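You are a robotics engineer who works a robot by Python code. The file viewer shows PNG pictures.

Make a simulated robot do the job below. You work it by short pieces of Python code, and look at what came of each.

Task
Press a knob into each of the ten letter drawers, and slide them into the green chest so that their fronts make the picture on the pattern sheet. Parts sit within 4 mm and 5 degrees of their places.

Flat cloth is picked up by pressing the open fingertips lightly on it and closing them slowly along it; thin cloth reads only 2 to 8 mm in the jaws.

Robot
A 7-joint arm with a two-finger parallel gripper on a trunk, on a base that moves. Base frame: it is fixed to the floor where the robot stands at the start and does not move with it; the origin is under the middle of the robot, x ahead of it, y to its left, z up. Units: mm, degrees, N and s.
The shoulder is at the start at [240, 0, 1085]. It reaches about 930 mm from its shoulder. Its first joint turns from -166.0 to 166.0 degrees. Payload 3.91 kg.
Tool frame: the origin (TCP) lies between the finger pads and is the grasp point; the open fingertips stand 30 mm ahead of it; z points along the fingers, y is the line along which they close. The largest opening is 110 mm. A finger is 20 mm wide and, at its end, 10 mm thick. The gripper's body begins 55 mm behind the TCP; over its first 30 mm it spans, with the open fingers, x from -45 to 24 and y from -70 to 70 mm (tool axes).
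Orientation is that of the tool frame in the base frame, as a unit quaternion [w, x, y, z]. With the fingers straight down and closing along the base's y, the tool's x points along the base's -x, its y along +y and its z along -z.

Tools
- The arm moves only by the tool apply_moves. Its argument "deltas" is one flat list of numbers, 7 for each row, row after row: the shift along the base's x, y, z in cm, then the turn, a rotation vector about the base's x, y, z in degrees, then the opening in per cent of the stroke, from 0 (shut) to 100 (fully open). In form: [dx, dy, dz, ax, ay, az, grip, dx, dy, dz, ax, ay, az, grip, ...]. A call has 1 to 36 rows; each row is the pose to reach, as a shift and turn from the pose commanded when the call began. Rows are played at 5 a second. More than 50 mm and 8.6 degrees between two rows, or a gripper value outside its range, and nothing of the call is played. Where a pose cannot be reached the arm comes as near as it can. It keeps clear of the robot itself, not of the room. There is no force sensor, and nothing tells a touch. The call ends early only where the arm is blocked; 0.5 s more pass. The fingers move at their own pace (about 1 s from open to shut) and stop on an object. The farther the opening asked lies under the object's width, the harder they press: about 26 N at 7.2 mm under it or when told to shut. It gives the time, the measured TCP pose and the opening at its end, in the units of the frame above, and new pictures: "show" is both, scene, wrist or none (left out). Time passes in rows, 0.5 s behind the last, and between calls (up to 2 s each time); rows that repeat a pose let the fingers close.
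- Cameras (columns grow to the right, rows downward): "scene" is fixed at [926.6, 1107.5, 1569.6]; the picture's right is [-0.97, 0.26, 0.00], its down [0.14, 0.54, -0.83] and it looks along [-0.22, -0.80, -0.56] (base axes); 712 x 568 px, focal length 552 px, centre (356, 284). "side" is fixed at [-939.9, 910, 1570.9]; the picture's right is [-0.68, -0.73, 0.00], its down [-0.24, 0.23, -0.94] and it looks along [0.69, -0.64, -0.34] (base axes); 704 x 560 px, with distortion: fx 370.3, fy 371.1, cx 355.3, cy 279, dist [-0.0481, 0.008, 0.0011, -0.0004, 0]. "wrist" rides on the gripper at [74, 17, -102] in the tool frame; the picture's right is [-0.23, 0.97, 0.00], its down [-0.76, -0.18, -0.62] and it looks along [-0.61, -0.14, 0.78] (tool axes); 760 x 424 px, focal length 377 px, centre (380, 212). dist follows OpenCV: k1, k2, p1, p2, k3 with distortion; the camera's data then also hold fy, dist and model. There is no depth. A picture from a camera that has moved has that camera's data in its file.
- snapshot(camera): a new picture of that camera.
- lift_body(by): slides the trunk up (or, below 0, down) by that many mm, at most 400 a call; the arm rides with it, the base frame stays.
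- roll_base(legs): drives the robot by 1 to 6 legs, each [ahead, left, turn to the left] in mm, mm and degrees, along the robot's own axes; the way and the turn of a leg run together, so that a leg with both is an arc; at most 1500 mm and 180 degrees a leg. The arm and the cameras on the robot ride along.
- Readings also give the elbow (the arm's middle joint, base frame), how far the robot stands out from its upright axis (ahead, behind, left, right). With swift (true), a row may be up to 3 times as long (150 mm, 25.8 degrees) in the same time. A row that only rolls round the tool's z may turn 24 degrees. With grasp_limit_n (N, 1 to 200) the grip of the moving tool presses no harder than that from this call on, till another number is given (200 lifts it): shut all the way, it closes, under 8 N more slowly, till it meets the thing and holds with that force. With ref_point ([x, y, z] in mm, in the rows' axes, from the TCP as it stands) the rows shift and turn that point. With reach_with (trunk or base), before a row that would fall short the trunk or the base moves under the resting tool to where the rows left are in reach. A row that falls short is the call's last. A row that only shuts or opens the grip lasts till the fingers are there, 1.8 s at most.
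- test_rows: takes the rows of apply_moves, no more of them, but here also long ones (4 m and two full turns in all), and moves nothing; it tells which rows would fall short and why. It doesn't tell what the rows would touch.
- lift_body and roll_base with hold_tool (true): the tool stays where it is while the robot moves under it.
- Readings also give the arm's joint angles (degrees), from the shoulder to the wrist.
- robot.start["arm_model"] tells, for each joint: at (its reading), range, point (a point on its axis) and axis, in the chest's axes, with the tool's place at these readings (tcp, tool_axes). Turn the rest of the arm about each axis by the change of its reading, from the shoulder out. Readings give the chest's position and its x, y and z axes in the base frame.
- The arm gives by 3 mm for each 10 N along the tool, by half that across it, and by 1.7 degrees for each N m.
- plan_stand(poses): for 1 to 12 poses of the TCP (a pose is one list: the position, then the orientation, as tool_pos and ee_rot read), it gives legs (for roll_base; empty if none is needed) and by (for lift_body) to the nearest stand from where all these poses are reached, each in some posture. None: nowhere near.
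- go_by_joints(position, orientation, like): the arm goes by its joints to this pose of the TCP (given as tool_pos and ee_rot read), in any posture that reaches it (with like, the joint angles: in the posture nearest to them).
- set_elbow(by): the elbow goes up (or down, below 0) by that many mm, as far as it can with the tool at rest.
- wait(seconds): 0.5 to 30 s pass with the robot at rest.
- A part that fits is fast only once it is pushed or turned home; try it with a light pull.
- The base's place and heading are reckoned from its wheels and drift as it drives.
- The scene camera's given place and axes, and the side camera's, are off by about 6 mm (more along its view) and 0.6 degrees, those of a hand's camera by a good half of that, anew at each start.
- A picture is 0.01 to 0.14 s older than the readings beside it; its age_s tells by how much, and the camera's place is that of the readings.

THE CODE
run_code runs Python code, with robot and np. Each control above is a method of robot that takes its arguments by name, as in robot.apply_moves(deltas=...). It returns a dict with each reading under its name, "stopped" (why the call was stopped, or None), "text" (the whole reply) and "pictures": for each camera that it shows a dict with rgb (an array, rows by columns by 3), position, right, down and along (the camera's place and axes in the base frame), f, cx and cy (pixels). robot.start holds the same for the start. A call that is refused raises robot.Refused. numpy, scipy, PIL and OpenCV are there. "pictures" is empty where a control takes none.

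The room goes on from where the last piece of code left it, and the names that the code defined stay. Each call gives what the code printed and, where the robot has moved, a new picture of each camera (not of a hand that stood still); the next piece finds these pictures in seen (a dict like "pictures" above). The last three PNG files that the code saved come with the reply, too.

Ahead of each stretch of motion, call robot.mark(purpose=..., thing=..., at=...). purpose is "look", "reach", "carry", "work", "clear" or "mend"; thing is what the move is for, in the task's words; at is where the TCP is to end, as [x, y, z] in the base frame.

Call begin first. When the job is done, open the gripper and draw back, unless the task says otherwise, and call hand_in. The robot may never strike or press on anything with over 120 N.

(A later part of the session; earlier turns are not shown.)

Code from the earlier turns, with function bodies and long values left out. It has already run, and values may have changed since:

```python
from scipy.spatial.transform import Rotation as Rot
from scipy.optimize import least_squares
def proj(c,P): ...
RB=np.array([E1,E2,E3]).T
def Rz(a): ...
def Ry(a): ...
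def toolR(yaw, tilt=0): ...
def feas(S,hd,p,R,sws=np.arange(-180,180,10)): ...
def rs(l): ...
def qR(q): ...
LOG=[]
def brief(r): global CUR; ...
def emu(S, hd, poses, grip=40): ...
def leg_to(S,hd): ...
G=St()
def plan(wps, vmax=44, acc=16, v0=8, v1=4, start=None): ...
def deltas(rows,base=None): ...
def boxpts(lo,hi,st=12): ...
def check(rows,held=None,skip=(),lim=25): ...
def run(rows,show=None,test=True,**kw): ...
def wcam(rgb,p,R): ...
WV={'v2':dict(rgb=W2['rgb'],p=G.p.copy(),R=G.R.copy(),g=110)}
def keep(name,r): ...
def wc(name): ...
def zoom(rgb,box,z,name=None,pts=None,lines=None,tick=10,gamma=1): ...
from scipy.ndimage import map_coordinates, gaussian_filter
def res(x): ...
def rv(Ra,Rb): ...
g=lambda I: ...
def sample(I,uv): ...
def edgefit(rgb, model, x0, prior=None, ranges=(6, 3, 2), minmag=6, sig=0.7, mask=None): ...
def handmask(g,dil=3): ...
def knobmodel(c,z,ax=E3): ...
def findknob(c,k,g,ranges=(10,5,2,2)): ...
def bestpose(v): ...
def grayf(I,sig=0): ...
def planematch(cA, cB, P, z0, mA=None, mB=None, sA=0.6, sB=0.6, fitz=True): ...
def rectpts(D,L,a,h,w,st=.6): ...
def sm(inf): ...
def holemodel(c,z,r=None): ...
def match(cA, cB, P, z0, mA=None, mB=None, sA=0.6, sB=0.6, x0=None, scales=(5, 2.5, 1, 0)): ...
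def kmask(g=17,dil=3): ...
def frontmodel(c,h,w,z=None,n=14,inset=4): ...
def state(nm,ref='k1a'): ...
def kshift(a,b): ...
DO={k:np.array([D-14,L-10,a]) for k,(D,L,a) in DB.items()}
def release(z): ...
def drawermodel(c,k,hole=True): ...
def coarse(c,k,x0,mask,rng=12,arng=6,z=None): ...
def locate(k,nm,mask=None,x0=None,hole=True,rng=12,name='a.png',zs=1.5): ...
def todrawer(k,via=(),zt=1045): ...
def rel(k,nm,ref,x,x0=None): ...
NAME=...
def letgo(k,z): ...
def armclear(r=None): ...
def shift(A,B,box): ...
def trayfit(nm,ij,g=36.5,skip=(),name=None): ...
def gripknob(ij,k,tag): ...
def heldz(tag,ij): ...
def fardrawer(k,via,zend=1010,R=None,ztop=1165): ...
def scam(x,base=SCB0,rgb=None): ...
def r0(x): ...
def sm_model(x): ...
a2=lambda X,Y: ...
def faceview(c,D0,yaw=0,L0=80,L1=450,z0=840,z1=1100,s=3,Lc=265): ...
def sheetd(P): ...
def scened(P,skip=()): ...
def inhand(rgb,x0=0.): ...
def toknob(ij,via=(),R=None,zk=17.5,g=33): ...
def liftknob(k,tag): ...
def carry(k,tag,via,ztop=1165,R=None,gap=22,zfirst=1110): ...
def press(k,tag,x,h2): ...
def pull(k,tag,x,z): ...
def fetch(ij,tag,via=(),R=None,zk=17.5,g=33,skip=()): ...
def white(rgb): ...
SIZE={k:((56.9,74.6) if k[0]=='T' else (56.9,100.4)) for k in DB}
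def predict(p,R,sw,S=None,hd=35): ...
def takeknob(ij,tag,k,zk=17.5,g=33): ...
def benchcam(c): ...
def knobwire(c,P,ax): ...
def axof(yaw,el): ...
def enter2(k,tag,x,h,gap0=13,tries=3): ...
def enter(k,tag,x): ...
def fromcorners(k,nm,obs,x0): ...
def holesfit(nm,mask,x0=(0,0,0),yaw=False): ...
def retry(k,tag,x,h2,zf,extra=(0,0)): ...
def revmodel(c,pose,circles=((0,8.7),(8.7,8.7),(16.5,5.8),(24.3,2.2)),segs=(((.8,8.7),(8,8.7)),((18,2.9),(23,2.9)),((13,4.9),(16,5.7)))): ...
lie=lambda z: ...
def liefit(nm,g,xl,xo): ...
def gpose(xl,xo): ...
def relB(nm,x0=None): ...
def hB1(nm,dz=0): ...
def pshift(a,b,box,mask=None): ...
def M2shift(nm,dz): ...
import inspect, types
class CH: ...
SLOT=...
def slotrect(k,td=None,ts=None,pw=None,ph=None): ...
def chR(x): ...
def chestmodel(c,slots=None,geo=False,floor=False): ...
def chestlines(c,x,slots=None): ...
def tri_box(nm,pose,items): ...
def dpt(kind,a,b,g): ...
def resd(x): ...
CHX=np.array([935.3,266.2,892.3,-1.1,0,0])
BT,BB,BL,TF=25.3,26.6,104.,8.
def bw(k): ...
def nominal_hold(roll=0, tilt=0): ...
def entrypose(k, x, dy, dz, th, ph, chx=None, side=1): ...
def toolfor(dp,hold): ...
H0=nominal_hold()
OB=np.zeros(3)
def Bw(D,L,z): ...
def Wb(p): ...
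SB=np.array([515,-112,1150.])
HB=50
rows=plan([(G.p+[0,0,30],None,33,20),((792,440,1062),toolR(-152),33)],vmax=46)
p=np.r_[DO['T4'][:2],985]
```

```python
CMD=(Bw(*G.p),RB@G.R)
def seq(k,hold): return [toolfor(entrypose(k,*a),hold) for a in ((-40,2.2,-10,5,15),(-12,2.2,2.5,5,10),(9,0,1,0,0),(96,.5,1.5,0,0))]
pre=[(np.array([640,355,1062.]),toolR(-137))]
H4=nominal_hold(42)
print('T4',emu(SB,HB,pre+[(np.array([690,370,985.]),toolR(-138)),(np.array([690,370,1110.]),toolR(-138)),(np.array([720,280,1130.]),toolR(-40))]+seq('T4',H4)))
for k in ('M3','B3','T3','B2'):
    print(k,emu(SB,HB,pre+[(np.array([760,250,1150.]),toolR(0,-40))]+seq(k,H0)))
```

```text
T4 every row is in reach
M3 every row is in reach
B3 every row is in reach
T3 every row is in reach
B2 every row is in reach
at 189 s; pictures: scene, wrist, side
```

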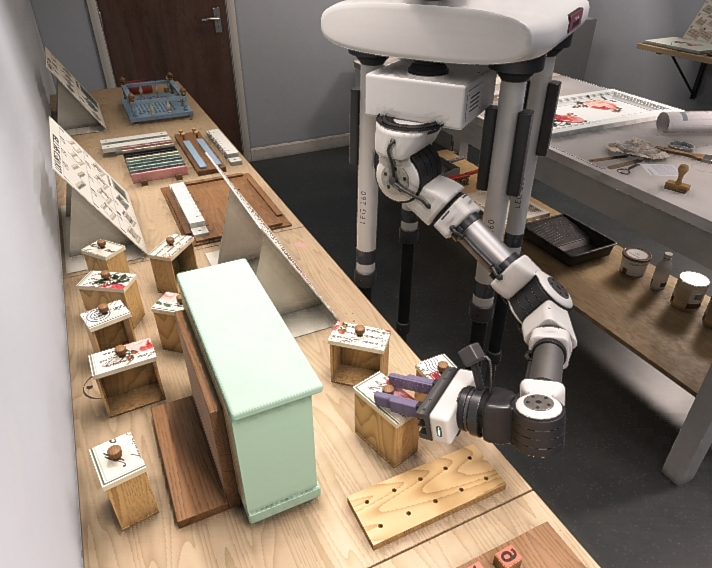

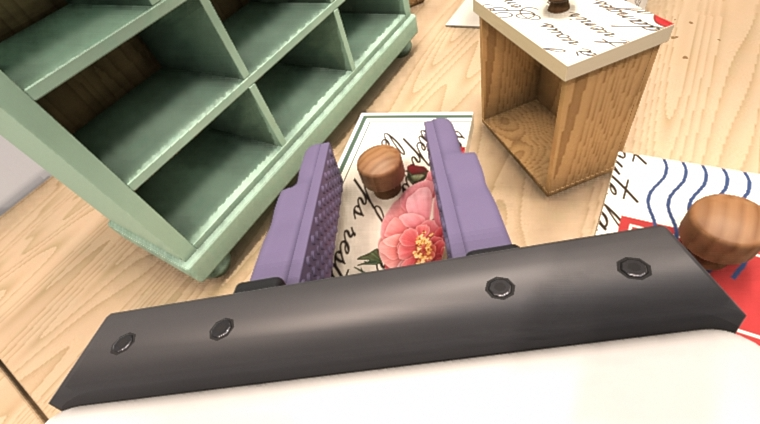

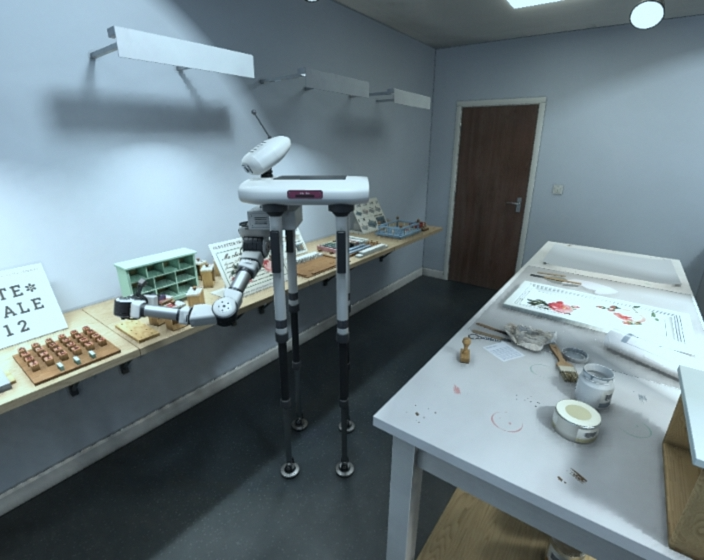

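```python
robot.mark(purpose='clear',thing='drawer '+NAME['B1'],at=Bw(792,440,1062).tolist())
r=run(rows); print(armclear())
def roll_to(S,hd):
    global CUR
    leg,c=leg_to(S,hd); b0=np.array(CUR['robot x, y, heading'])
    r=robot.roll_base(legs=[leg]); b1=np.array(r['robot x, y, heading']); CUR=r; LOG.append(r)
    Rr=Rz(b1[2]-b0[2]); p=Rr@(Bw(*G.p)-[b0[0],b0[1],0])+[b1[0],b1[1],0]
    G.p=Wb(p); G.R=RB.T@Rr@RB@G.R
    print('stopped',r['stopped'],b1,'wanted',c,'G',G.p,'err',Wb(r['tool_pos'])-G.p,np.degrees(Rot.from_matrix(RB.T@qR(r['ee_rot'])@G.R.T).as_rotvec()))
    return r
pe=SB+Rz(15)@(G.p-[554,21,1150])
robot.mark(purpose='reach',thing='drawer '+NAME['T4'],at=Bw(*pe).tolist())
r=roll_to(SB,HB); print(armclear())
sn=robot.snapshot(camera='wrist'); keep('B0',sn if 'grip_width' in sn else dict(r,pictures=sn['pictures']))
```

```text
t 192.9 n 19 stopped None cmd [ 792.  440. 1062.] err [-1.43  0.68  0.5 ] rot [-0.29 -0.39 -0.06] grip 36.2 elbow [ 439.  352. 1226.] sz 1147.1 q [-80, 102, 82, 104, 76, 94, 160]
({'upper': ('sheet', 239), 'elbow': ('T4', 278), 'fore': ('chest', 177)}, 'swivel', -86, 'dist', 497, array([ 555.,   20., 1147.]))
stopped None [ 407.2 -226.6   60.1] wanted [ 406.45 -228.96    0.  ] G [ 642.33  353.27 1062.  ] err [-4.3  -2.43 -0.5 ] [-0.11 -0.03  0.23]
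({'upper': ('sheet', 275), 'elbow': ('T4', 393), 'fore': ('T4', 249)}, 'swivel', -85, 'dist', 496, array([ 515., -114., 1148.]))
at 195 s; pictures: scene, wrist, side
```

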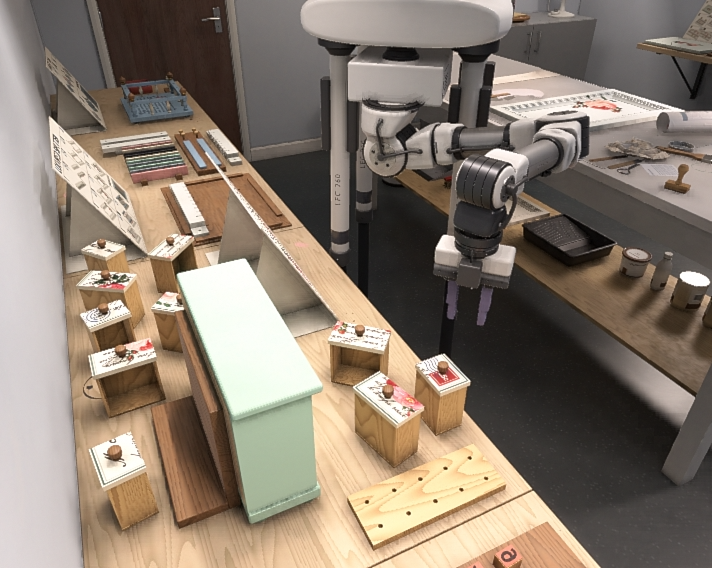

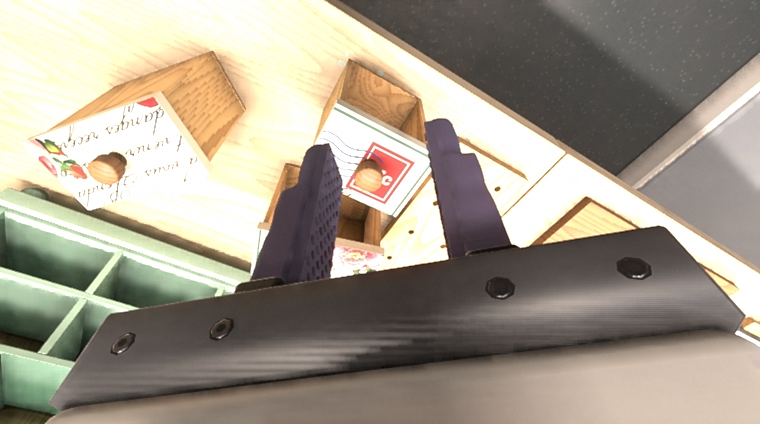

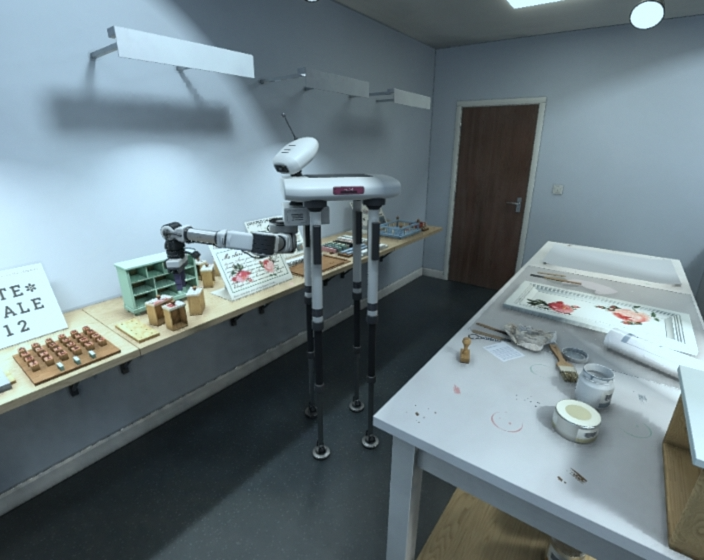

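```python
def dboxes(k,dp):
    h,w=SIZE[k]; b=bw(k); p,R=dp
    L=[([-h/2,-w/2,-TF],[h/2,w/2,0]),([-BB,b-4,-BL],[BT,b,-TF]),([-BB,-b,-BL],[BT,-b+4,-TF]),([-BB,-b,-BL],[-BB+3,b,-TF]),([-BB,-b,-BL],[BT,b,-BL+3]),([-10,-10,0],[10,10,19])]
    return [(p,R,np.array(lo,float),np.array(hi,float)) for lo,hi in L]
def hidden(c,P,boxes,pad=-0.25):
    o=np.array(c['position']); hid=np.zeros(len(P),bool)
    for p,R,lo,hi in boxes:
        a=(o-p)@R; d=(P-p)@R-a; d=np.where(np.abs(d)<1e-9,1e-9,d)
        t0=(lo-pad-a)/d; t1=(hi+pad-a)/d; tn=np.minimum(t0,t1).max(1); tf=np.maximum(t0,t1).min(1)
        hid|=(tn<tf)&(tn<1)&(tf>0)
    return hid
def dsegs(k,part='all'):
    h,w=SIZE[k]; h/=2;w/=2; b=bw(k); S=[]
    cs=[(h,w),(-h,w),(-h,-w),(h,-w)]
    for i in range(4):
        S.append(([*cs[i],0],[*cs[(i+1)%4],0]))
        if part!='face': S.append(([*cs[i],-TF],[*cs[(i+1)%4],-TF]))
    if part=='all':
        cb=[(BT,b),(-BB,b),(-BB,-b),(BT,-b)]
        for i in range(4):
            S.append(([*cb[i],-TF],[*cb[i],-BL])); S.append(([*cb[i],-BL],[*cb[(i+1)%4],-BL]))
    return S
def segpts(S,st=3):
    A=[];B=[]
    for a,e in S:
        a=np.array(a,float);e=np.array(e,float); n=max(2,int(np.linalg.norm(e-a)/st)); s=np.linspace(.04,.96,n)[:,None]
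        A.append(a+(e-a)*s);B.append(a+(e-a)*(s+.005))
    return np.vstack(A),np.vstack(B)
def dpose(dp,x): return dp[0]+x[:3],Rot.from_rotvec(np.radians(x[3:6])).as_matrix()@dp[1]
def fitdrawer(c,k,dp,mask,part='all',ranges=(3,2,1.5),sig=(50,50,50,20,20,20),occ=(),img=None,ref=None):
    A,B=segpts(dsegs(k,part)); P=A@dp[1].T+dp[0]
    v=~hidden(c,P,dboxes(k,dp))&~hidden(c,P,occ,1.5); A,B=A[v],B[v]
    def m(x):
        p,R=dpose(dp,x); return proj(c,A@R.T+p),proj(c,B@R.T+p),np.zeros(len(A))
    ref=ref or dp
    def pr(x):
        p,R=dpose(dp,x); return np.r_[p-ref[0],np.degrees(Rot.from_matrix(R@ref[1].T).as_rotvec())]/np.array(sig)
    x,inf=edgefit(c['rgb'] if img is None else img,m,np.zeros(6),prior=pr,ranges=ranges,mask=mask,minmag=4)
    return dpose(dp,x),inf
def dlines(c,k,dp,part='all'):
    A,B=segpts(dsegs(k,part),1.5); P=A@dp[1].T+dp[0]; v=~hidden(c,P,dboxes(k,dp)); uv=proj(c,P[v]); return [np.array([u,u+.25]) for u in uv]
def standpose(x): return np.array([x[0],x[1],x[3]]),Rz(x[2])
def unstand(dp): return np.array([dp[0][0],dp[0][1],np.degrees(np.arctan2(dp[1][1,0],dp[1][0,0])),dp[0][2]])
c=wc('B0'); m36=handmask(36)
L=chestlines(c,CHX)
for k in('T4','M2','B1'): L+=dlines(c,k,standpose([*DO[k],955]))
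zoom(c['rgb'],(0,0,480,424),3,'a.png',lines=L,tick=20)
```

```text
at 195 s; pictures: a.png
```

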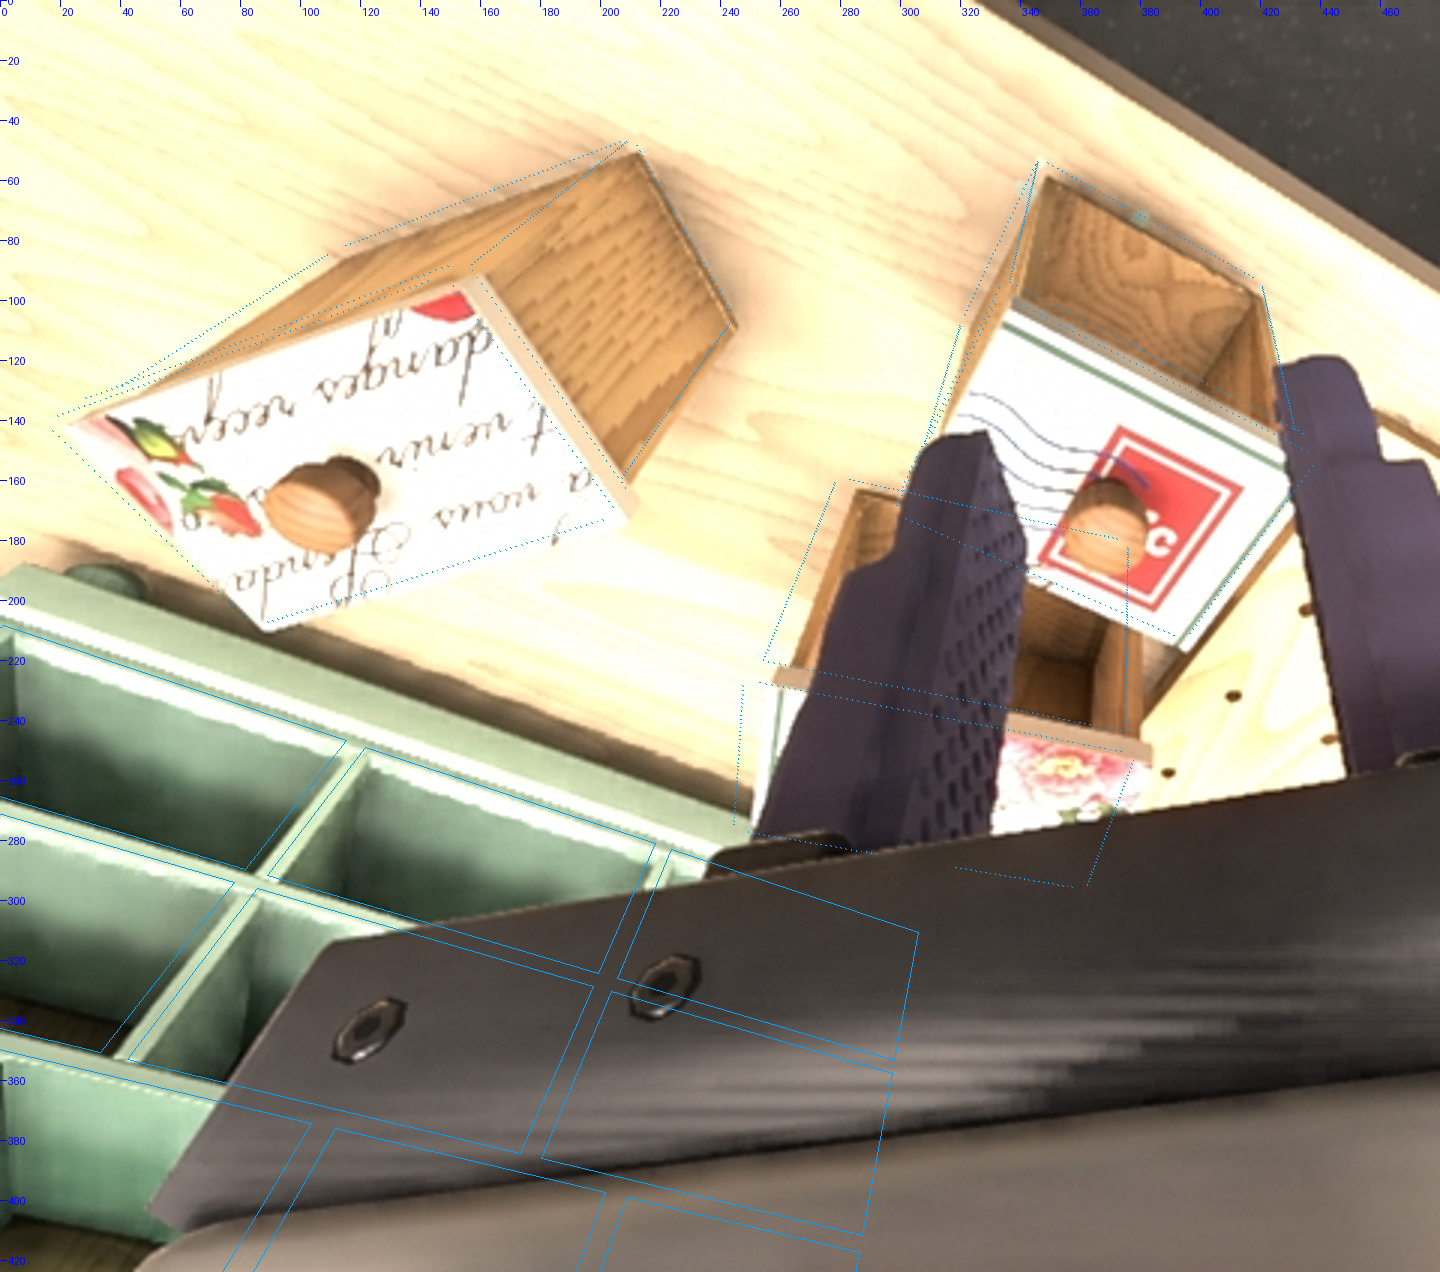

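```python
def gradmag(rgb,s=1.0):
    I=gaussian_filter(np.asarray(rgb).astype(np.float32),(s,s,0)); gy,gx=np.gradient(I,axis=(0,1)); return gx,gy
def searchdrawer(c,k,dp,mask,rng=6,st=1,angs=(0,),part='all',axes=None):
    # coarse search of shifts along two axes (and turns about the drawer's own z)
    gx,gy=gradmag(c['rgb']); A,B=segpts(dsegs(k,part),2); v=~hidden(c,A@dp[1].T+dp[0],dboxes(k,dp)); A,B=A[v],B[v]; best=(-1,)
    ax=axes if axes is not None else np.eye(3)[:2]
    for a in angs:
        R=dp[1]@Rz(a); PA=A@R.T; PB=B@R.T
        for i in np.arange(-rng,rng+.1,st):
            for j in np.arange(-rng,rng+.1,st):
                p=dp[0]+i*ax[0]+j*ax[1]; uv=proj(c,PA+p); t=proj(c,PB+p)-uv; t/=np.linalg.norm(t,axis=1)[:,None]
                u=uv[:,0].astype(int);w=uv[:,1].astype(int); ok=(u>1)&(u<758)&(w>1)&(w<422); u,w,t=u[ok],w[ok],t[ok]
                gn=np.linalg.norm(gx[w,u]*t[:,1:]-gy[w,u]*t[:,:1],axis=1); gt=np.linalg.norm(gx[w,u]*t[:,:1]+gy[w,u]*t[:,1:],axis=1)
                s=(np.clip(gn-2*gt,0,15)*mask[w,u]).sum()
                if s>best[0]: best=(s,(p,R))
    return best[1]
def seedrawer(nm,k,g=36,x0=None,rng=6,angs=(-2,-1,0,1,2),name='a.png',zsig=1.5):
    c=wc(nm); m=handmask(g); x0=[*DO[k],ZF2] if x0 is None else x0
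    occ=sum([dboxes(j,standpose([*DO[j],ZF2])) for j in DO if j!=k],[])
    dp=searchdrawer(c,k,standpose(x0),m,rng,1,angs)
    dp,inf=fitdrawer(c,k,dp,m,sig=(50,50,zsig,.3,.3,20),occ=occ)
    dp,inf=fitdrawer(c,k,dp,m,sig=(50,50,zsig*2,.3,.3,20),occ=occ,ranges=(1.5,1.5),ref=standpose(np.r_[unstand(dp)[:3],x0[3]]))
    x=unstand(dp); print(k,'seen',x,'tilt',np.degrees(dp[1][:2,2]),sm(inf))
    if name:
        P=inf['pts']; u0,v0=np.maximum(P.min(0)-15,0).astype(int); u1,v1=np.minimum(P.max(0)+15,[760,424]).astype(int)
        zoom(c['rgb'],(u0,v0,u1,v1),min(5,1000/(u1-u0)),name,lines=dlines(c,k,dp),tick=20)
    return x
ZF2=954.5
xs4=seedrawer('B0','T4'); xsm=seedrawer('B0','M2',name='b.png'); xsb=seedrawer('B0','B1',name=None)
x,inf=edgefit(c['rgb'],chestmodel(c,floor=True),CHX+[1,3,0,0,0,0],prior=lambda x:[x[4]/.3,x[5]/.3],ranges=(5,3,2,1.5),mask=m36); print(x,sm(inf))
```

```text
T4 seen [692.82 373.36 179.72 954.63] tilt [-1.05 -0.33] {'n': 171, 'N': 252, 'med': 0.18, 'inl': 166}
M2 seen [768.32 227.44  47.   953.38] tilt [-0.52  0.18] {'n': 259, 'N': 296, 'med': 0.24, 'inl': 212}
B1 seen [ 800.13  381.   -166.31  952.3 ] tilt [-0.15 -0.07] {'n': 47, 'N': 180, 'med': 0.08, 'inl': 43}
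[937.19 269.04 892.37  -1.05   0.08   0.18] {'n': 102, 'N': 480, 'med': 0.09, 'inl': 102}
at 195 s; pictures: a.png, b.png
```

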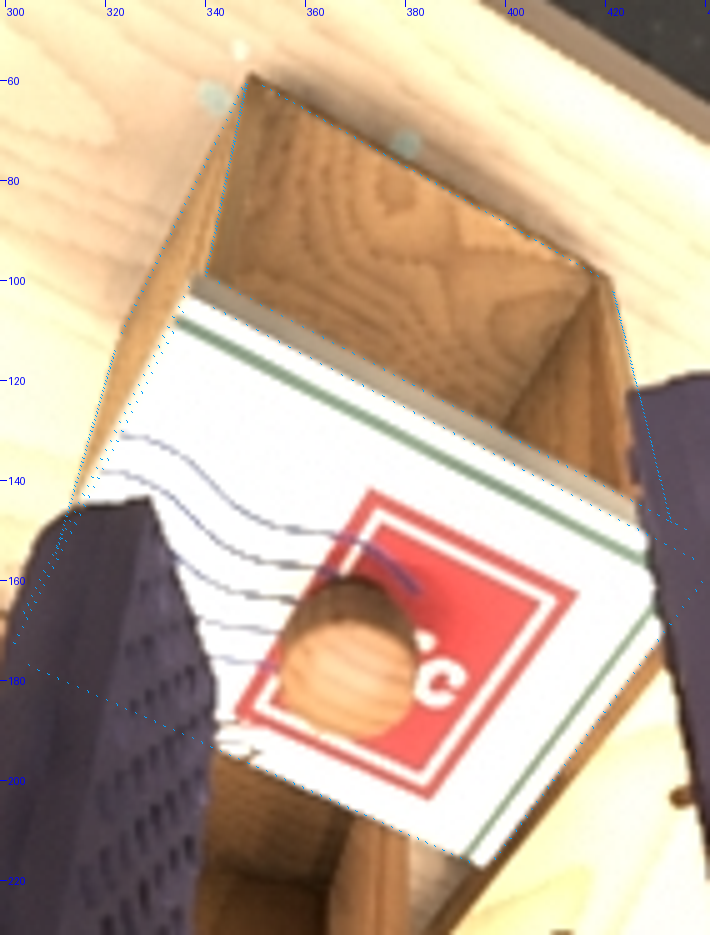

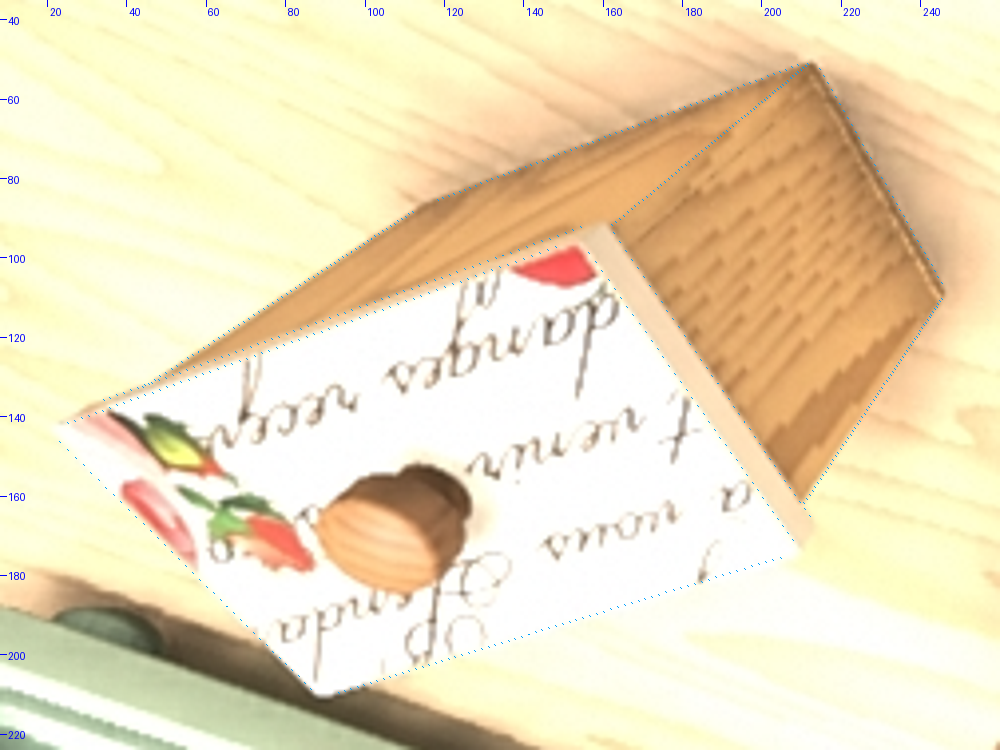

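```python
def geofit(nm,k,x0,g):
    global BT,BB,BL,TF
    c=wc(nm); m=handmask(g); occ=sum([dboxes(j,standpose([*DO[j],ZF2])) for j in DO if j!=k],[])
    dp=searchdrawer(c,k,standpose(x0),m,5,1,(-1,0,1)); dp,_=fitdrawer(c,k,dp,m,sig=(50,50,2,.3,.3,20),occ=occ)
    A,B=segpts(dsegs(k),2); P=A@dp[1].T+dp[0]; v=~hidden(c,P,dboxes(k,dp))&~hidden(c,P,occ,1.5); A,B=A[v],B[v]
    box=A[:,2]<-TF-.01
    def warp(Q,g):
        Q=Q.copy(); t=(Q[box,0]+BB)/(BT+BB); Q[box,0]+=t*g[0]-(1-t)*g[1]; Q[box,1]*=1+g[2]/bw(k); Q[box,2]-=g[3]*(-Q[box,2]-TF)/(BL-TF); Q[(~box)&(A[:,2]<-1),2]-=g[4]; return Q
    def mm(x):
        p,R=dpose(dp,x); return proj(c,warp(A,x[6:])@R.T+p),proj(c,warp(B,x[6:])@R.T+p),np.zeros(len(A))
    def pr(x):
        p,R=dpose(dp,x); return np.r_[np.degrees(R[:2,2])/.15,x[6:]/1.5]
    x,inf=edgefit(c['rgb'],mm,np.zeros(11),prior=pr,ranges=(2,1.5,1.5),mask=m,minmag=4)
    print(nm,k,unstand(dpose(dp,x)),'dBT dBB dbw dBL dTF',x[6:],sm(inf))
geofit('B0','T4',xs4,36); geofit('B0','M2',xsm,36); geofit('kaa','M2',[765.4,224,47,953],17); geofit('now','M2',[765.4,224,47,953],36); geofit('k1b','B1',[798.4,374.2,-166,954.3],17); geofit('k1a','B1',[798.4,374.2,-166,954.3],17);geofit('k2a','M2',[766,223,47,954.3],17); geofit('k9a','B3',[1026.1,-13.2,-130.3,954.3],17)
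```

```text
B0 T4 [691.98 372.8  179.59 956.27] dBT dBB dbw dBL dTF [-0.57 -1.71 -0.51 -4.7  -0.27] {'n': 271, 'N': 387, 'med': 0.14, 'inl': 252}
B0 M2 [766.45 228.56  46.79 955.69] dBT dBB dbw dBL dTF [-0.47 -0.05 -1.39 -0.76 -0.6 ] {'n': 390, 'N': 448, 'med': 0.16, 'inl': 339}
kaa M2 [764.45 228.25  46.65 955.17] dBT dBB dbw dBL dTF [-0.74 -0.21 -1.1  -2.67 -0.11] {'n': 423, 'N': 431, 'med': 0.1, 'inl': 415}
now M2 [765.34 227.75  46.43 955.23] dBT dBB dbw dBL dTF [-0.26 -0.42 -0.85 -2.88 -0.01] {'n': 363, 'N': 419, 'med': 0.11, 'inl': 352}
k1b B1 [ 797.1   373.64 -165.95  955.69] dBT dBB dbw dBL dTF [ 0.07  0.   -0.57 -2.05  0.42] {'n': 365, 'N': 371, 'med': 0.14, 'inl': 342}
k1a B1 [ 797.39  373.87 -165.96  954.49] dBT dBB dbw dBL dTF [-0.06  0.   -0.56 -1.42  0.31] {'n': 375, 'N': 388, 'med': 0.12, 'inl': 363}
k2a M2 [766.97 222.65  47.53 954.81] dBT dBB dbw dBL dTF [ 0.    0.16 -0.6   0.21 -0.02] {'n': 213, 'N': 344, 'med': 0.13, 'inl': 198}
k9a B3 [1026.05  -13.25 -130.25  954.47] dBT dBB dbw dBL dTF [-1.52  0.    0.57 -0.86 -0.22] {'n': 291, 'N': 342, 'med': 0.12, 'inl': 286}
at 195 s; pictures: none, as the robot has not moved
```

```python
BT,BB,BL,TF=25.0,26.4,102.,8.
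def bw(k): return SIZE[k][1]/2-2.6
G.p=G.p-[1.5,2.2,0]; WV['B0']['p']=G.p.copy(); ZF2=955.
R4=toolR(-138.3); p=np.array([690.6,370.6,1008])
rows=plan([((690.6,370.6,1040),R4,33,40),(p,R4,33)],vmax=30,acc=10)
print(len(rows),check(rows))
robot.mark(purpose='reach',thing='drawer '+NAME['T4'],at=Bw(690.6,370.6,984).tolist())
r=run(rows,'wrist'); keep('T4h',r); x4=seedrawer('T4h','T4')
```

```text
6 {'T4': (8, 5)}
t 196.6 n 6 stopped None cmd [ 690.6  370.6 1008. ] err [-2.89 -1.37  0.3 ] rot [-0.14  0.08  0.47] grip 36.2 elbow [ 367.  208. 1200.] sz 1147.8 q [-71, 99, 88, 99, 81, 91, 159]
T4 seen [691.55 371.81 179.77 954.42] tilt [-0.29 -0.26] {'n': 174, 'N': 209, 'med': 0.18, 'inl': 157}
at 197 s; pictures: scene, wrist, side, a.png
```

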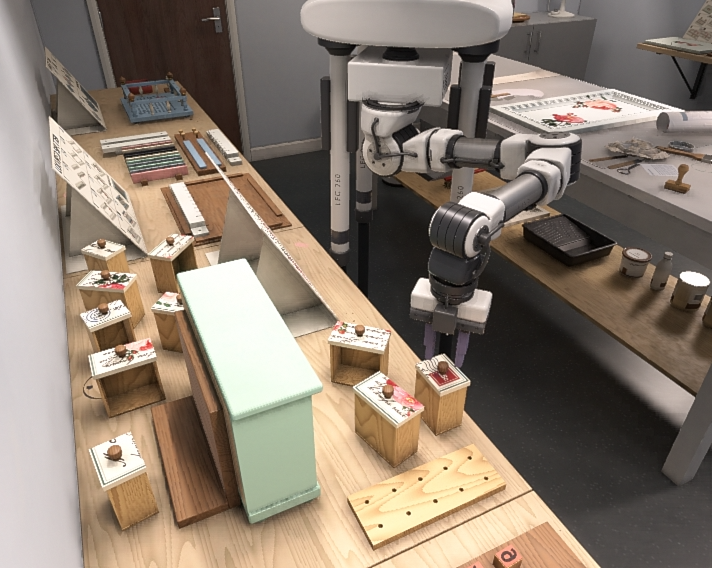

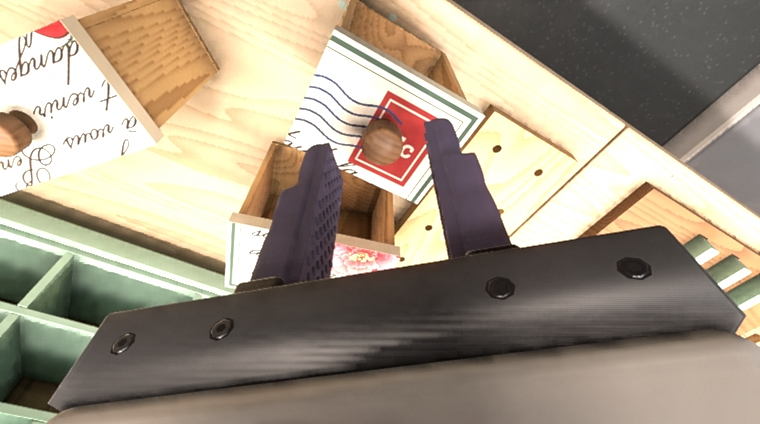

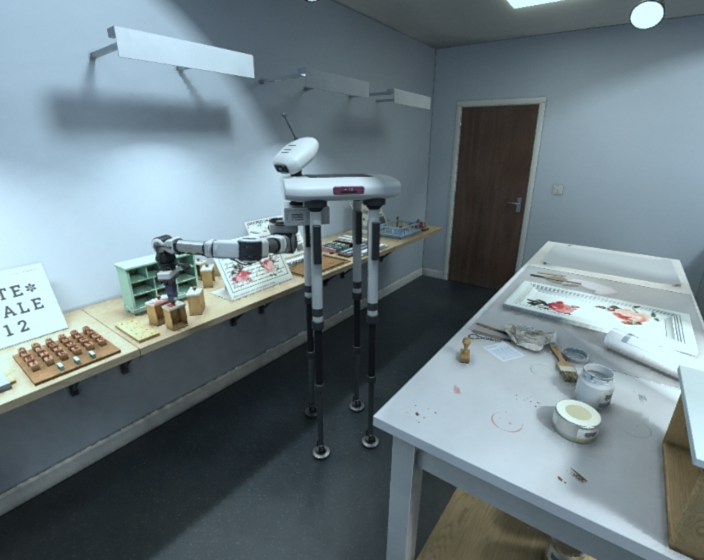

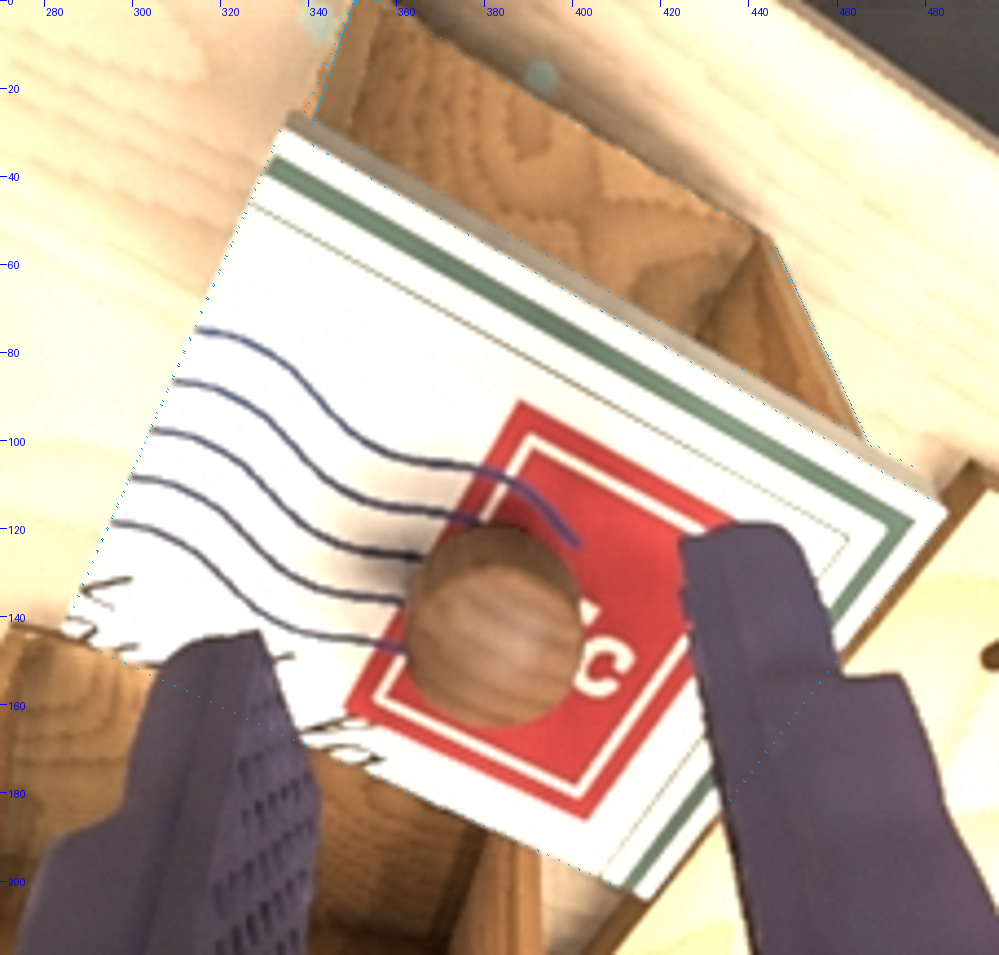

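```python
def grab(k,x,R,tag,over=1.0,g0=27):
    p=np.array([x[0],x[1],x[3]+12])-18*R[:,2]; p[2]-=over-10*abs(R[2,0])
    rows=plan([(p,R,g0)],vmax=12,acc=5,v0=5,v1=2); rows+=[(p,R,0.)]
    robot.mark(purpose='reach',thing='drawer '+NAME[k],at=Bw(*p).tolist())
    r=run(rows,'wrist'); keep(tag,r); return r
def holdfit(nm,k,hold,name='a.png',search=True,sig=(3,3,3,3,3,3)):
    # pose of the held drawer in the tool frame
    c=wcam(WV[nm]['rgb'],np.zeros(3),np.eye(3)); m=handmask(17,4)
    dp=searchdrawer(c,k,hold,m,3,.5,(-1,0,1),part='face') if search else hold
    dp,inf=fitdrawer(c,k,dp,m,part='front',ranges=(3,2),sig=sig)
    dp,inf=fitdrawer(c,k,dp,m,ranges=(3,2,1.5,1.5),sig=sig)
    e=np.degrees(Rot.from_matrix(dp[1]@hold[1].T).as_rotvec())
    print(k,'in hand',dp[0],'moved',dp[0]-hold[0],'turned',e,sm(inf))
    if name:
        P=inf['pts']; u0,v0=np.maximum(P.min(0)-25,0).astype(int); u1,v1=np.minimum(P.max(0)+25,[760,424]).astype(int)
        zoom(c['rgb'],(u0,v0,u1,v1),min(5,1200/(u1-u0)),name,lines=dlines(c,k,dp),tick=20)
    return dp
r=grab('T4',[691.3,371.4,179.7,954.6],R4,'T4g')
H=holdfit('T4g','T4',nominal_hold(42))
```

```text
t 198.5 n 6 stopped None cmd [691.3 371.4 983.6] err [-1.46 -1.65  0.3 ] rot [-0.14  0.08  0.47] grip 16.4 elbow [ 366.  209. 1196.] sz 1147.8 q [-71, 97, 90, 100, 83, 89, 158]
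T4 in hand [ 0.08  0.33 29.16] moved [ 0.08  0.33 -0.84] turned [ 0.28 -0.23  0.06] {'n': 179, 'N': 212, 'med': 0.23, 'inl': 157}
at 199 s; pictures: scene, wrist, side, a.png
```

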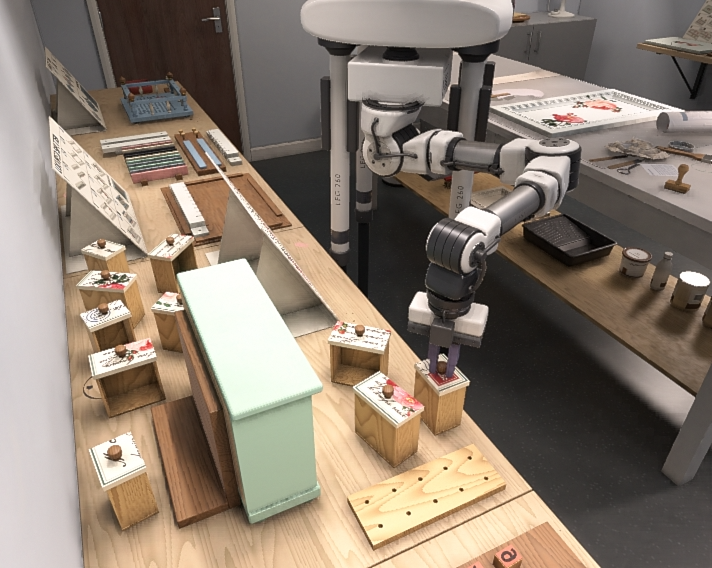

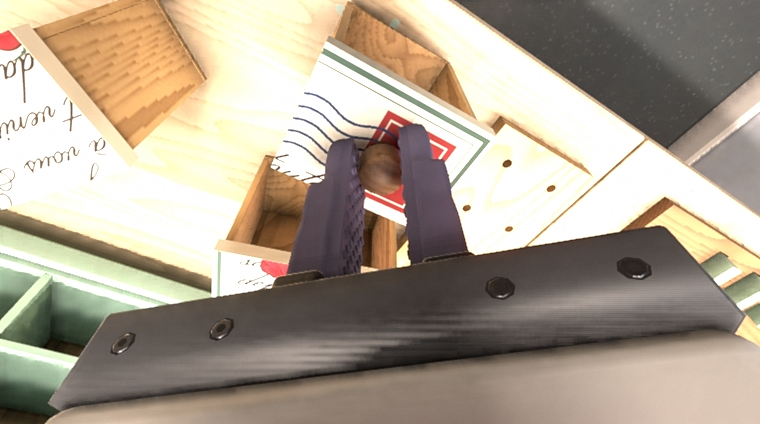

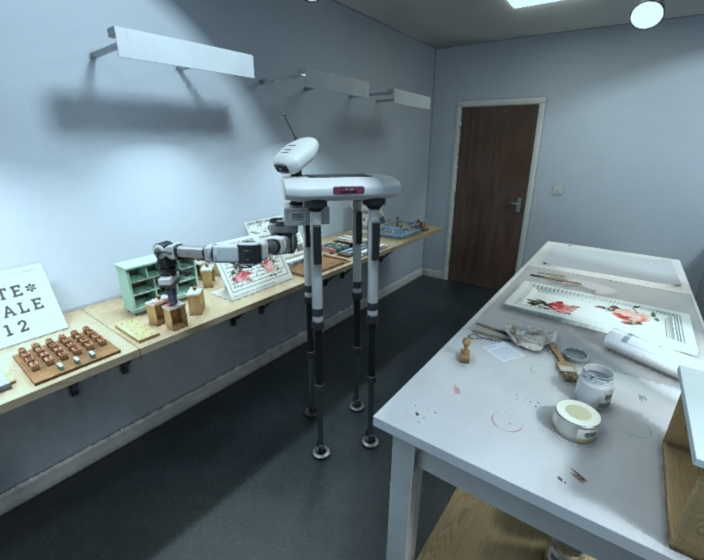

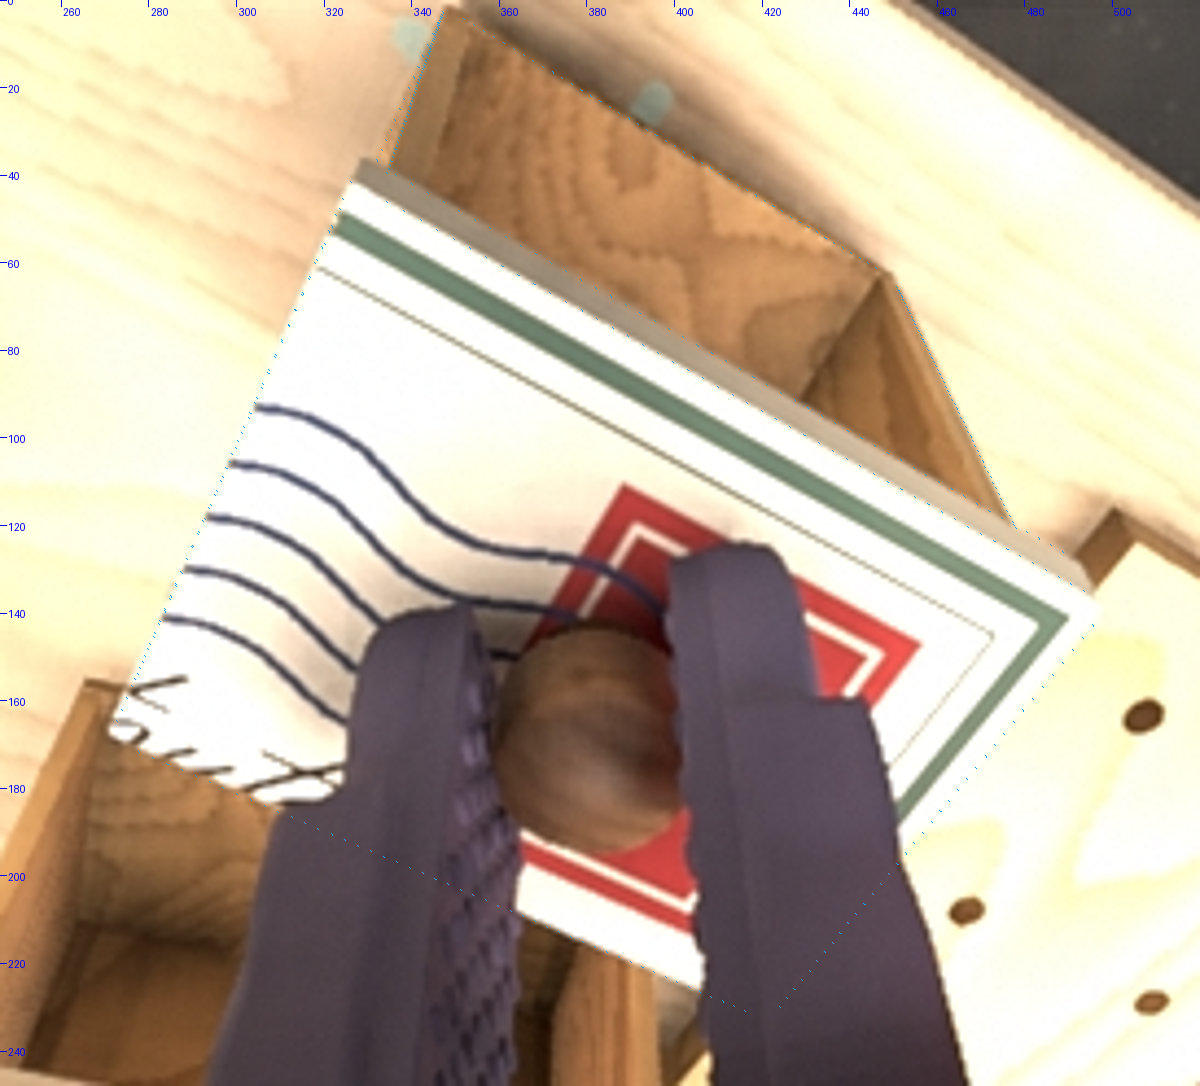

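```python
def heldpts(k,hold):
    h,w=SIZE[k]; P=np.vstack([boxpts([-h/2,-w/2,-TF],[h/2,w/2,0],9),boxpts([-BB,-bw(k),-BL],[BT,bw(k),-TF],9)])
    return P@hold[1].T+hold[0]
def dR(psi,phi): return Rz(psi)@Ry(phi-90)
def dway(hold,p,psi,phi,g=0,bl=60): 
    t=toolfor((np.array(p,float),dR(psi,phi)),hold); return (t[0],t[1],g,bl)
def eway(k,hold,a,g=0,bl=60,chx=None,side=1):
    t=toolfor(entrypose(k,*a,chx=chx,side=side),hold); return (t[0],t[1],g,bl)
INSIDE=[]
def armcheck(rows,sws=(-70,-85,-100,-120),S=None,hd=None,step=2):
    S=SB if S is None else S; hd=HB if hd is None else hd
    for sw in sws:
        best={};q6=[];q7=[]
        for i in list(range(0,len(rows),step))+[len(rows)-1]:
            pr=predict(rows[i][0],rows[i][1],sw,S,hd)
            if pr is None: best['reach']=i; continue
            for nm,(o,d) in zip(('up','el','fo'),pr[0]):
                if d<best.get(nm,(0,999))[1]: best[nm]=(o,d,i)
            q6.append(pr[2][5]);q7.append(pr[2][6])
        print(sw,best,'q6',min(q6),max(q6),'q7',min(q7),max(q7))
    d=[np.linalg.norm(p-205*R[:,2]-S) for p,R,g in rows]; print('dist',round(min(d)),round(max(d)))
HOLD={'T4':H}; k='T4'
x_T4=DO.pop('T4')
d0=G.p+G.R@H[0]
wps=[dway(H,d0+[0,0,22],180,90,bl=15),dway(H,(698,358,1080),228,90),dway(H,(735,265,1112),300,70),eway(k,H,(-60,6,-22,14,26)),eway(k,H,(-22,3,3,5,10))]
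rows=plan(wps,vmax=45,acc=9,v0=3,v1=3)
print(len(rows),check(rows,heldpts(k,H),lim=40)); armcheck(rows)
print(robot.test_rows(deltas=deltas(rows[:36]))['text'])
```

```text
32 {'table': (5, 0), 'B1': (35, 8), 'M2': (35, 19), 'chest': (14, 31)}
-70 {'up': ('sheet', 276, 0), 'el': ('M2', 380, 0), 'fo': ('M2', 156, 31)} q6 17 91 q7 32 161
-85 {'up': ('sheet', 276, 0), 'el': ('M2', 348, 0), 'fo': ('M2', 156, 31)} q6 13 101 q7 15 158
-100 {'up': ('sheet', 276, 0), 'el': ('M2', 310, 0), 'fo': ('M2', 156, 31)} q6 22 111 q7 -1 158
-120 {'up': ('table', 262, 0), 'el': ('table', 239, 0), 'fo': ('M2', 156, 31)} q6 40 126 q7 -14 161
dist 307 535
every row is in reach
at 199 s; pictures: scene, wrist, side
```

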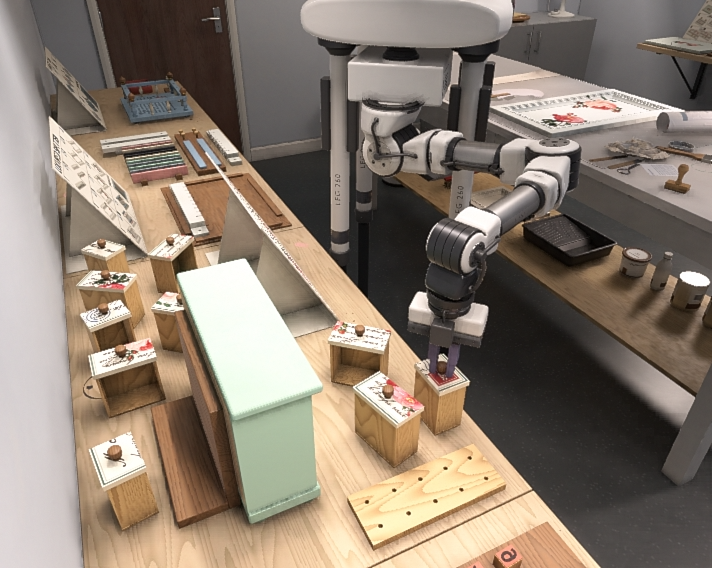

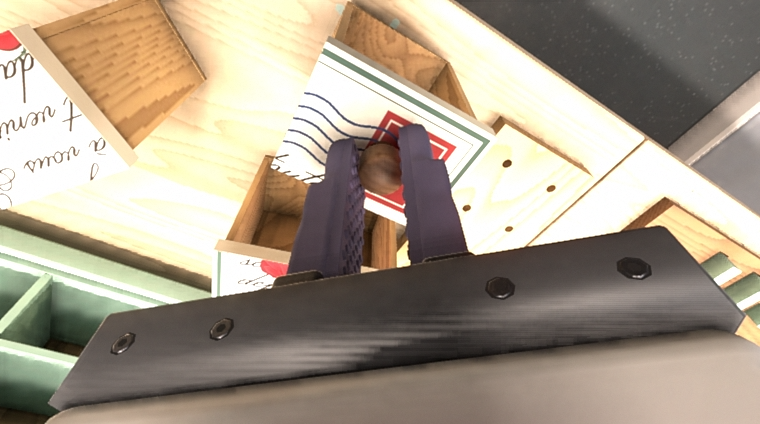

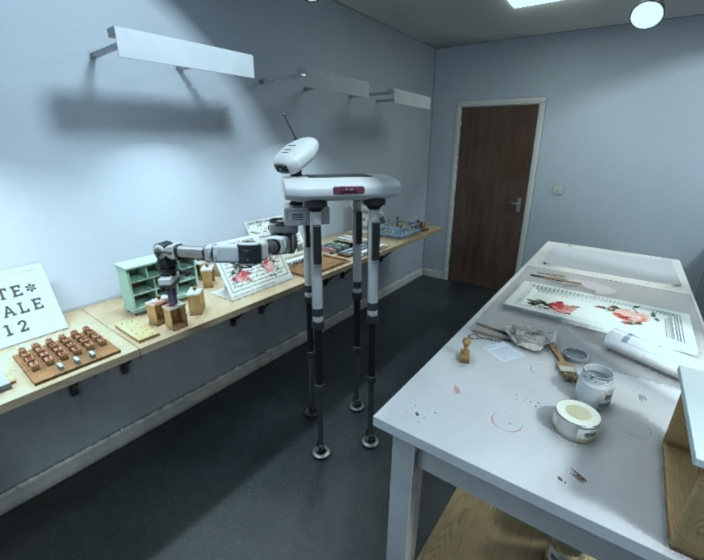

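```python
def jointfit(k,views,x0):
    data=[]
    for nm,g,xi in views:
        c=wc(nm); m=handmask(g); occ=sum([dboxes(j,standpose([*v,ZF2])) for j,v in dict(DO,T4=x_T4).items() if j!=k],[])
        dp=searchdrawer(c,k,standpose(xi),m,5,1,(-1,0,1)); dp,_=fitdrawer(c,k,dp,m,sig=(50,50,2,.3,.3,20),occ=occ)
        A,B=segpts(dsegs(k),2); P=A@dp[1].T+dp[0]; v=~hidden(c,P,dboxes(k,dp))&~hidden(c,P,occ,1.5); A,B=A[v],B[v]
        mm=lambda x:(proj(c,A@dp[1].T+dp[0]),proj(c,B@dp[1].T+dp[0]),np.zeros(len(A)))
        _,inf=edgefit(c['rgb'],mm,np.zeros(1),prior=lambda x:x,ranges=(2,),mask=m,minmag=5)
        uv,uv2,_=mm(0); t=uv2-uv; t/=np.linalg.norm(t,axis=1)[:,None]; ok=inf['ok']
        data.append((c,A[ok],inf['pts'],np.c_[t[:,1],-t[:,0]][ok]))
    def res(x):
        g=x[4:11]; o=[]
        for i,(c,A,tg,n) in enumerate(data):
            Q=A.copy(); box=A[:,2]<-TF-.01; t=(Q[box,0]+BB)/(BT+BB); Q[box,0]+=t*g[0]-(1-t)*g[1]; Q[box,1]*=1+g[2]/bw(k); Q[box,2]-=g[3]*(-Q[box,2]-TF)/(BL-TF); Q[(~box)&(A[:,2]<-1),2]-=g[4]
            Q[~box,0]*=1+g[5]/28.45; Q[~box,1]*=1+g[6]/(SIZE[k][1]/2)
            e=x[11+6*i:17+6*i]; P=Q@Rz(x[2]).T+[x[0],x[1],x[3]]; o0=np.array(c['position']); P=(P-o0)@Rot.from_rotvec(np.radians(e[3:])).as_matrix().T+o0+e[:3]
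            r=((proj(c,P)-tg)*n).sum(1); o+=[np.sign(r)*np.sqrt(np.log1p((r/.4)**2))*.4,e[:3]/1.0,e[3:]/.25]
        return np.concatenate(o+[g/3])
    s=least_squares(res,np.r_[x0,np.zeros(7+6*len(data))]); print(k,s.x[:4],'dBT dBB dbw dBL dTF dh dw',s.x[4:11]); print(s.x[11:].reshape(-1,6))
xm_=[766,225,47,955]
jointfit('M2',[('kaa',17,xm_),('now',36,xm_),('B0',36,xm_),('k2a',17,xm_),('k2b',17,xm_),('T4h',36,xm_),('T4g',17,xm_)],xm_)
```

```text
M2 [767.48 225.4   46.98 952.73] dBT dBB dbw dBL dTF dh dw [0.03 0.59 0.36 1.15 0.09 0.25 0.61]
[[-0.72 -0.19 -0.93 -0.27  0.16 -0.28]
 [ 0.15 -0.11 -0.06 -0.26  0.11 -0.32]
 [ 0.14 -0.67  0.29  0.17 -0.02 -0.06]
 [ 0.42 -1.06  0.64 -0.34  0.13  0.42]
 [ 0.09  0.98  0.57 -0.24  0.15  0.51]
 [ 0.74  0.18 -0.37  0.28  0.01 -0.25]
 [-0.83  0.87 -0.14  0.19 -0.   -0.18]]
at 199 s; pictures: none, as the robot has not moved
```

```python
BL=102.6; BB=26.6
def bw(k): return SIZE[k][1]/2-2.5
wps=[dway(H,d0+[0,0,22],180,90,bl=15),dway(H,(698,358,1080),228,90),dway(H,(735,265,1112),300,70),eway(k,H,(-60,6,-18,16,26)),eway(k,H,(-22,3,3,8,11))]
rows=plan(wps,vmax=45,acc=9,v0=3,v1=3)
print(len(rows),check(rows,heldpts(k,H),lim=40))
robot.mark(purpose='carry',thing='drawer '+NAME[k],at=Bw(*rows[-1][0]).tolist())
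r=run(rows,'wrist'); keep('T4a',r); print(armclear())
H1=holdfit('T4a','T4',H)
```

```text
32 {'table': (4, 0), 'B1': (34, 7), 'M2': (34, 19), 'chest': (14, 31)}
t 205.3 n 32 stopped None cmd [ 773.73  170.17 1064.09] err [-2.49 -2.55 -1.19] rot [-0.52  0.05  0.08] grip 16.4 elbow [ 229.   92. 1074.] sz 1147.9 q [-100, 78, 94, 138, 49, 26, 10]
({'upper': ('sheet', 276), 'elbow': ('table', 398), 'fore': ('M2', 157)}, 'swivel', -99, 'dist', 323, array([ 515., -115., 1148.]))
T4 in hand [ 0.29  0.31 29.44] moved [ 0.21 -0.03  0.29] turned [-0.04  0.05  0.1 ] {'n': 155, 'N': 212, 'med': 0.13, 'inl': 147}
at 205 s; pictures: scene, wrist, side, a.png
```

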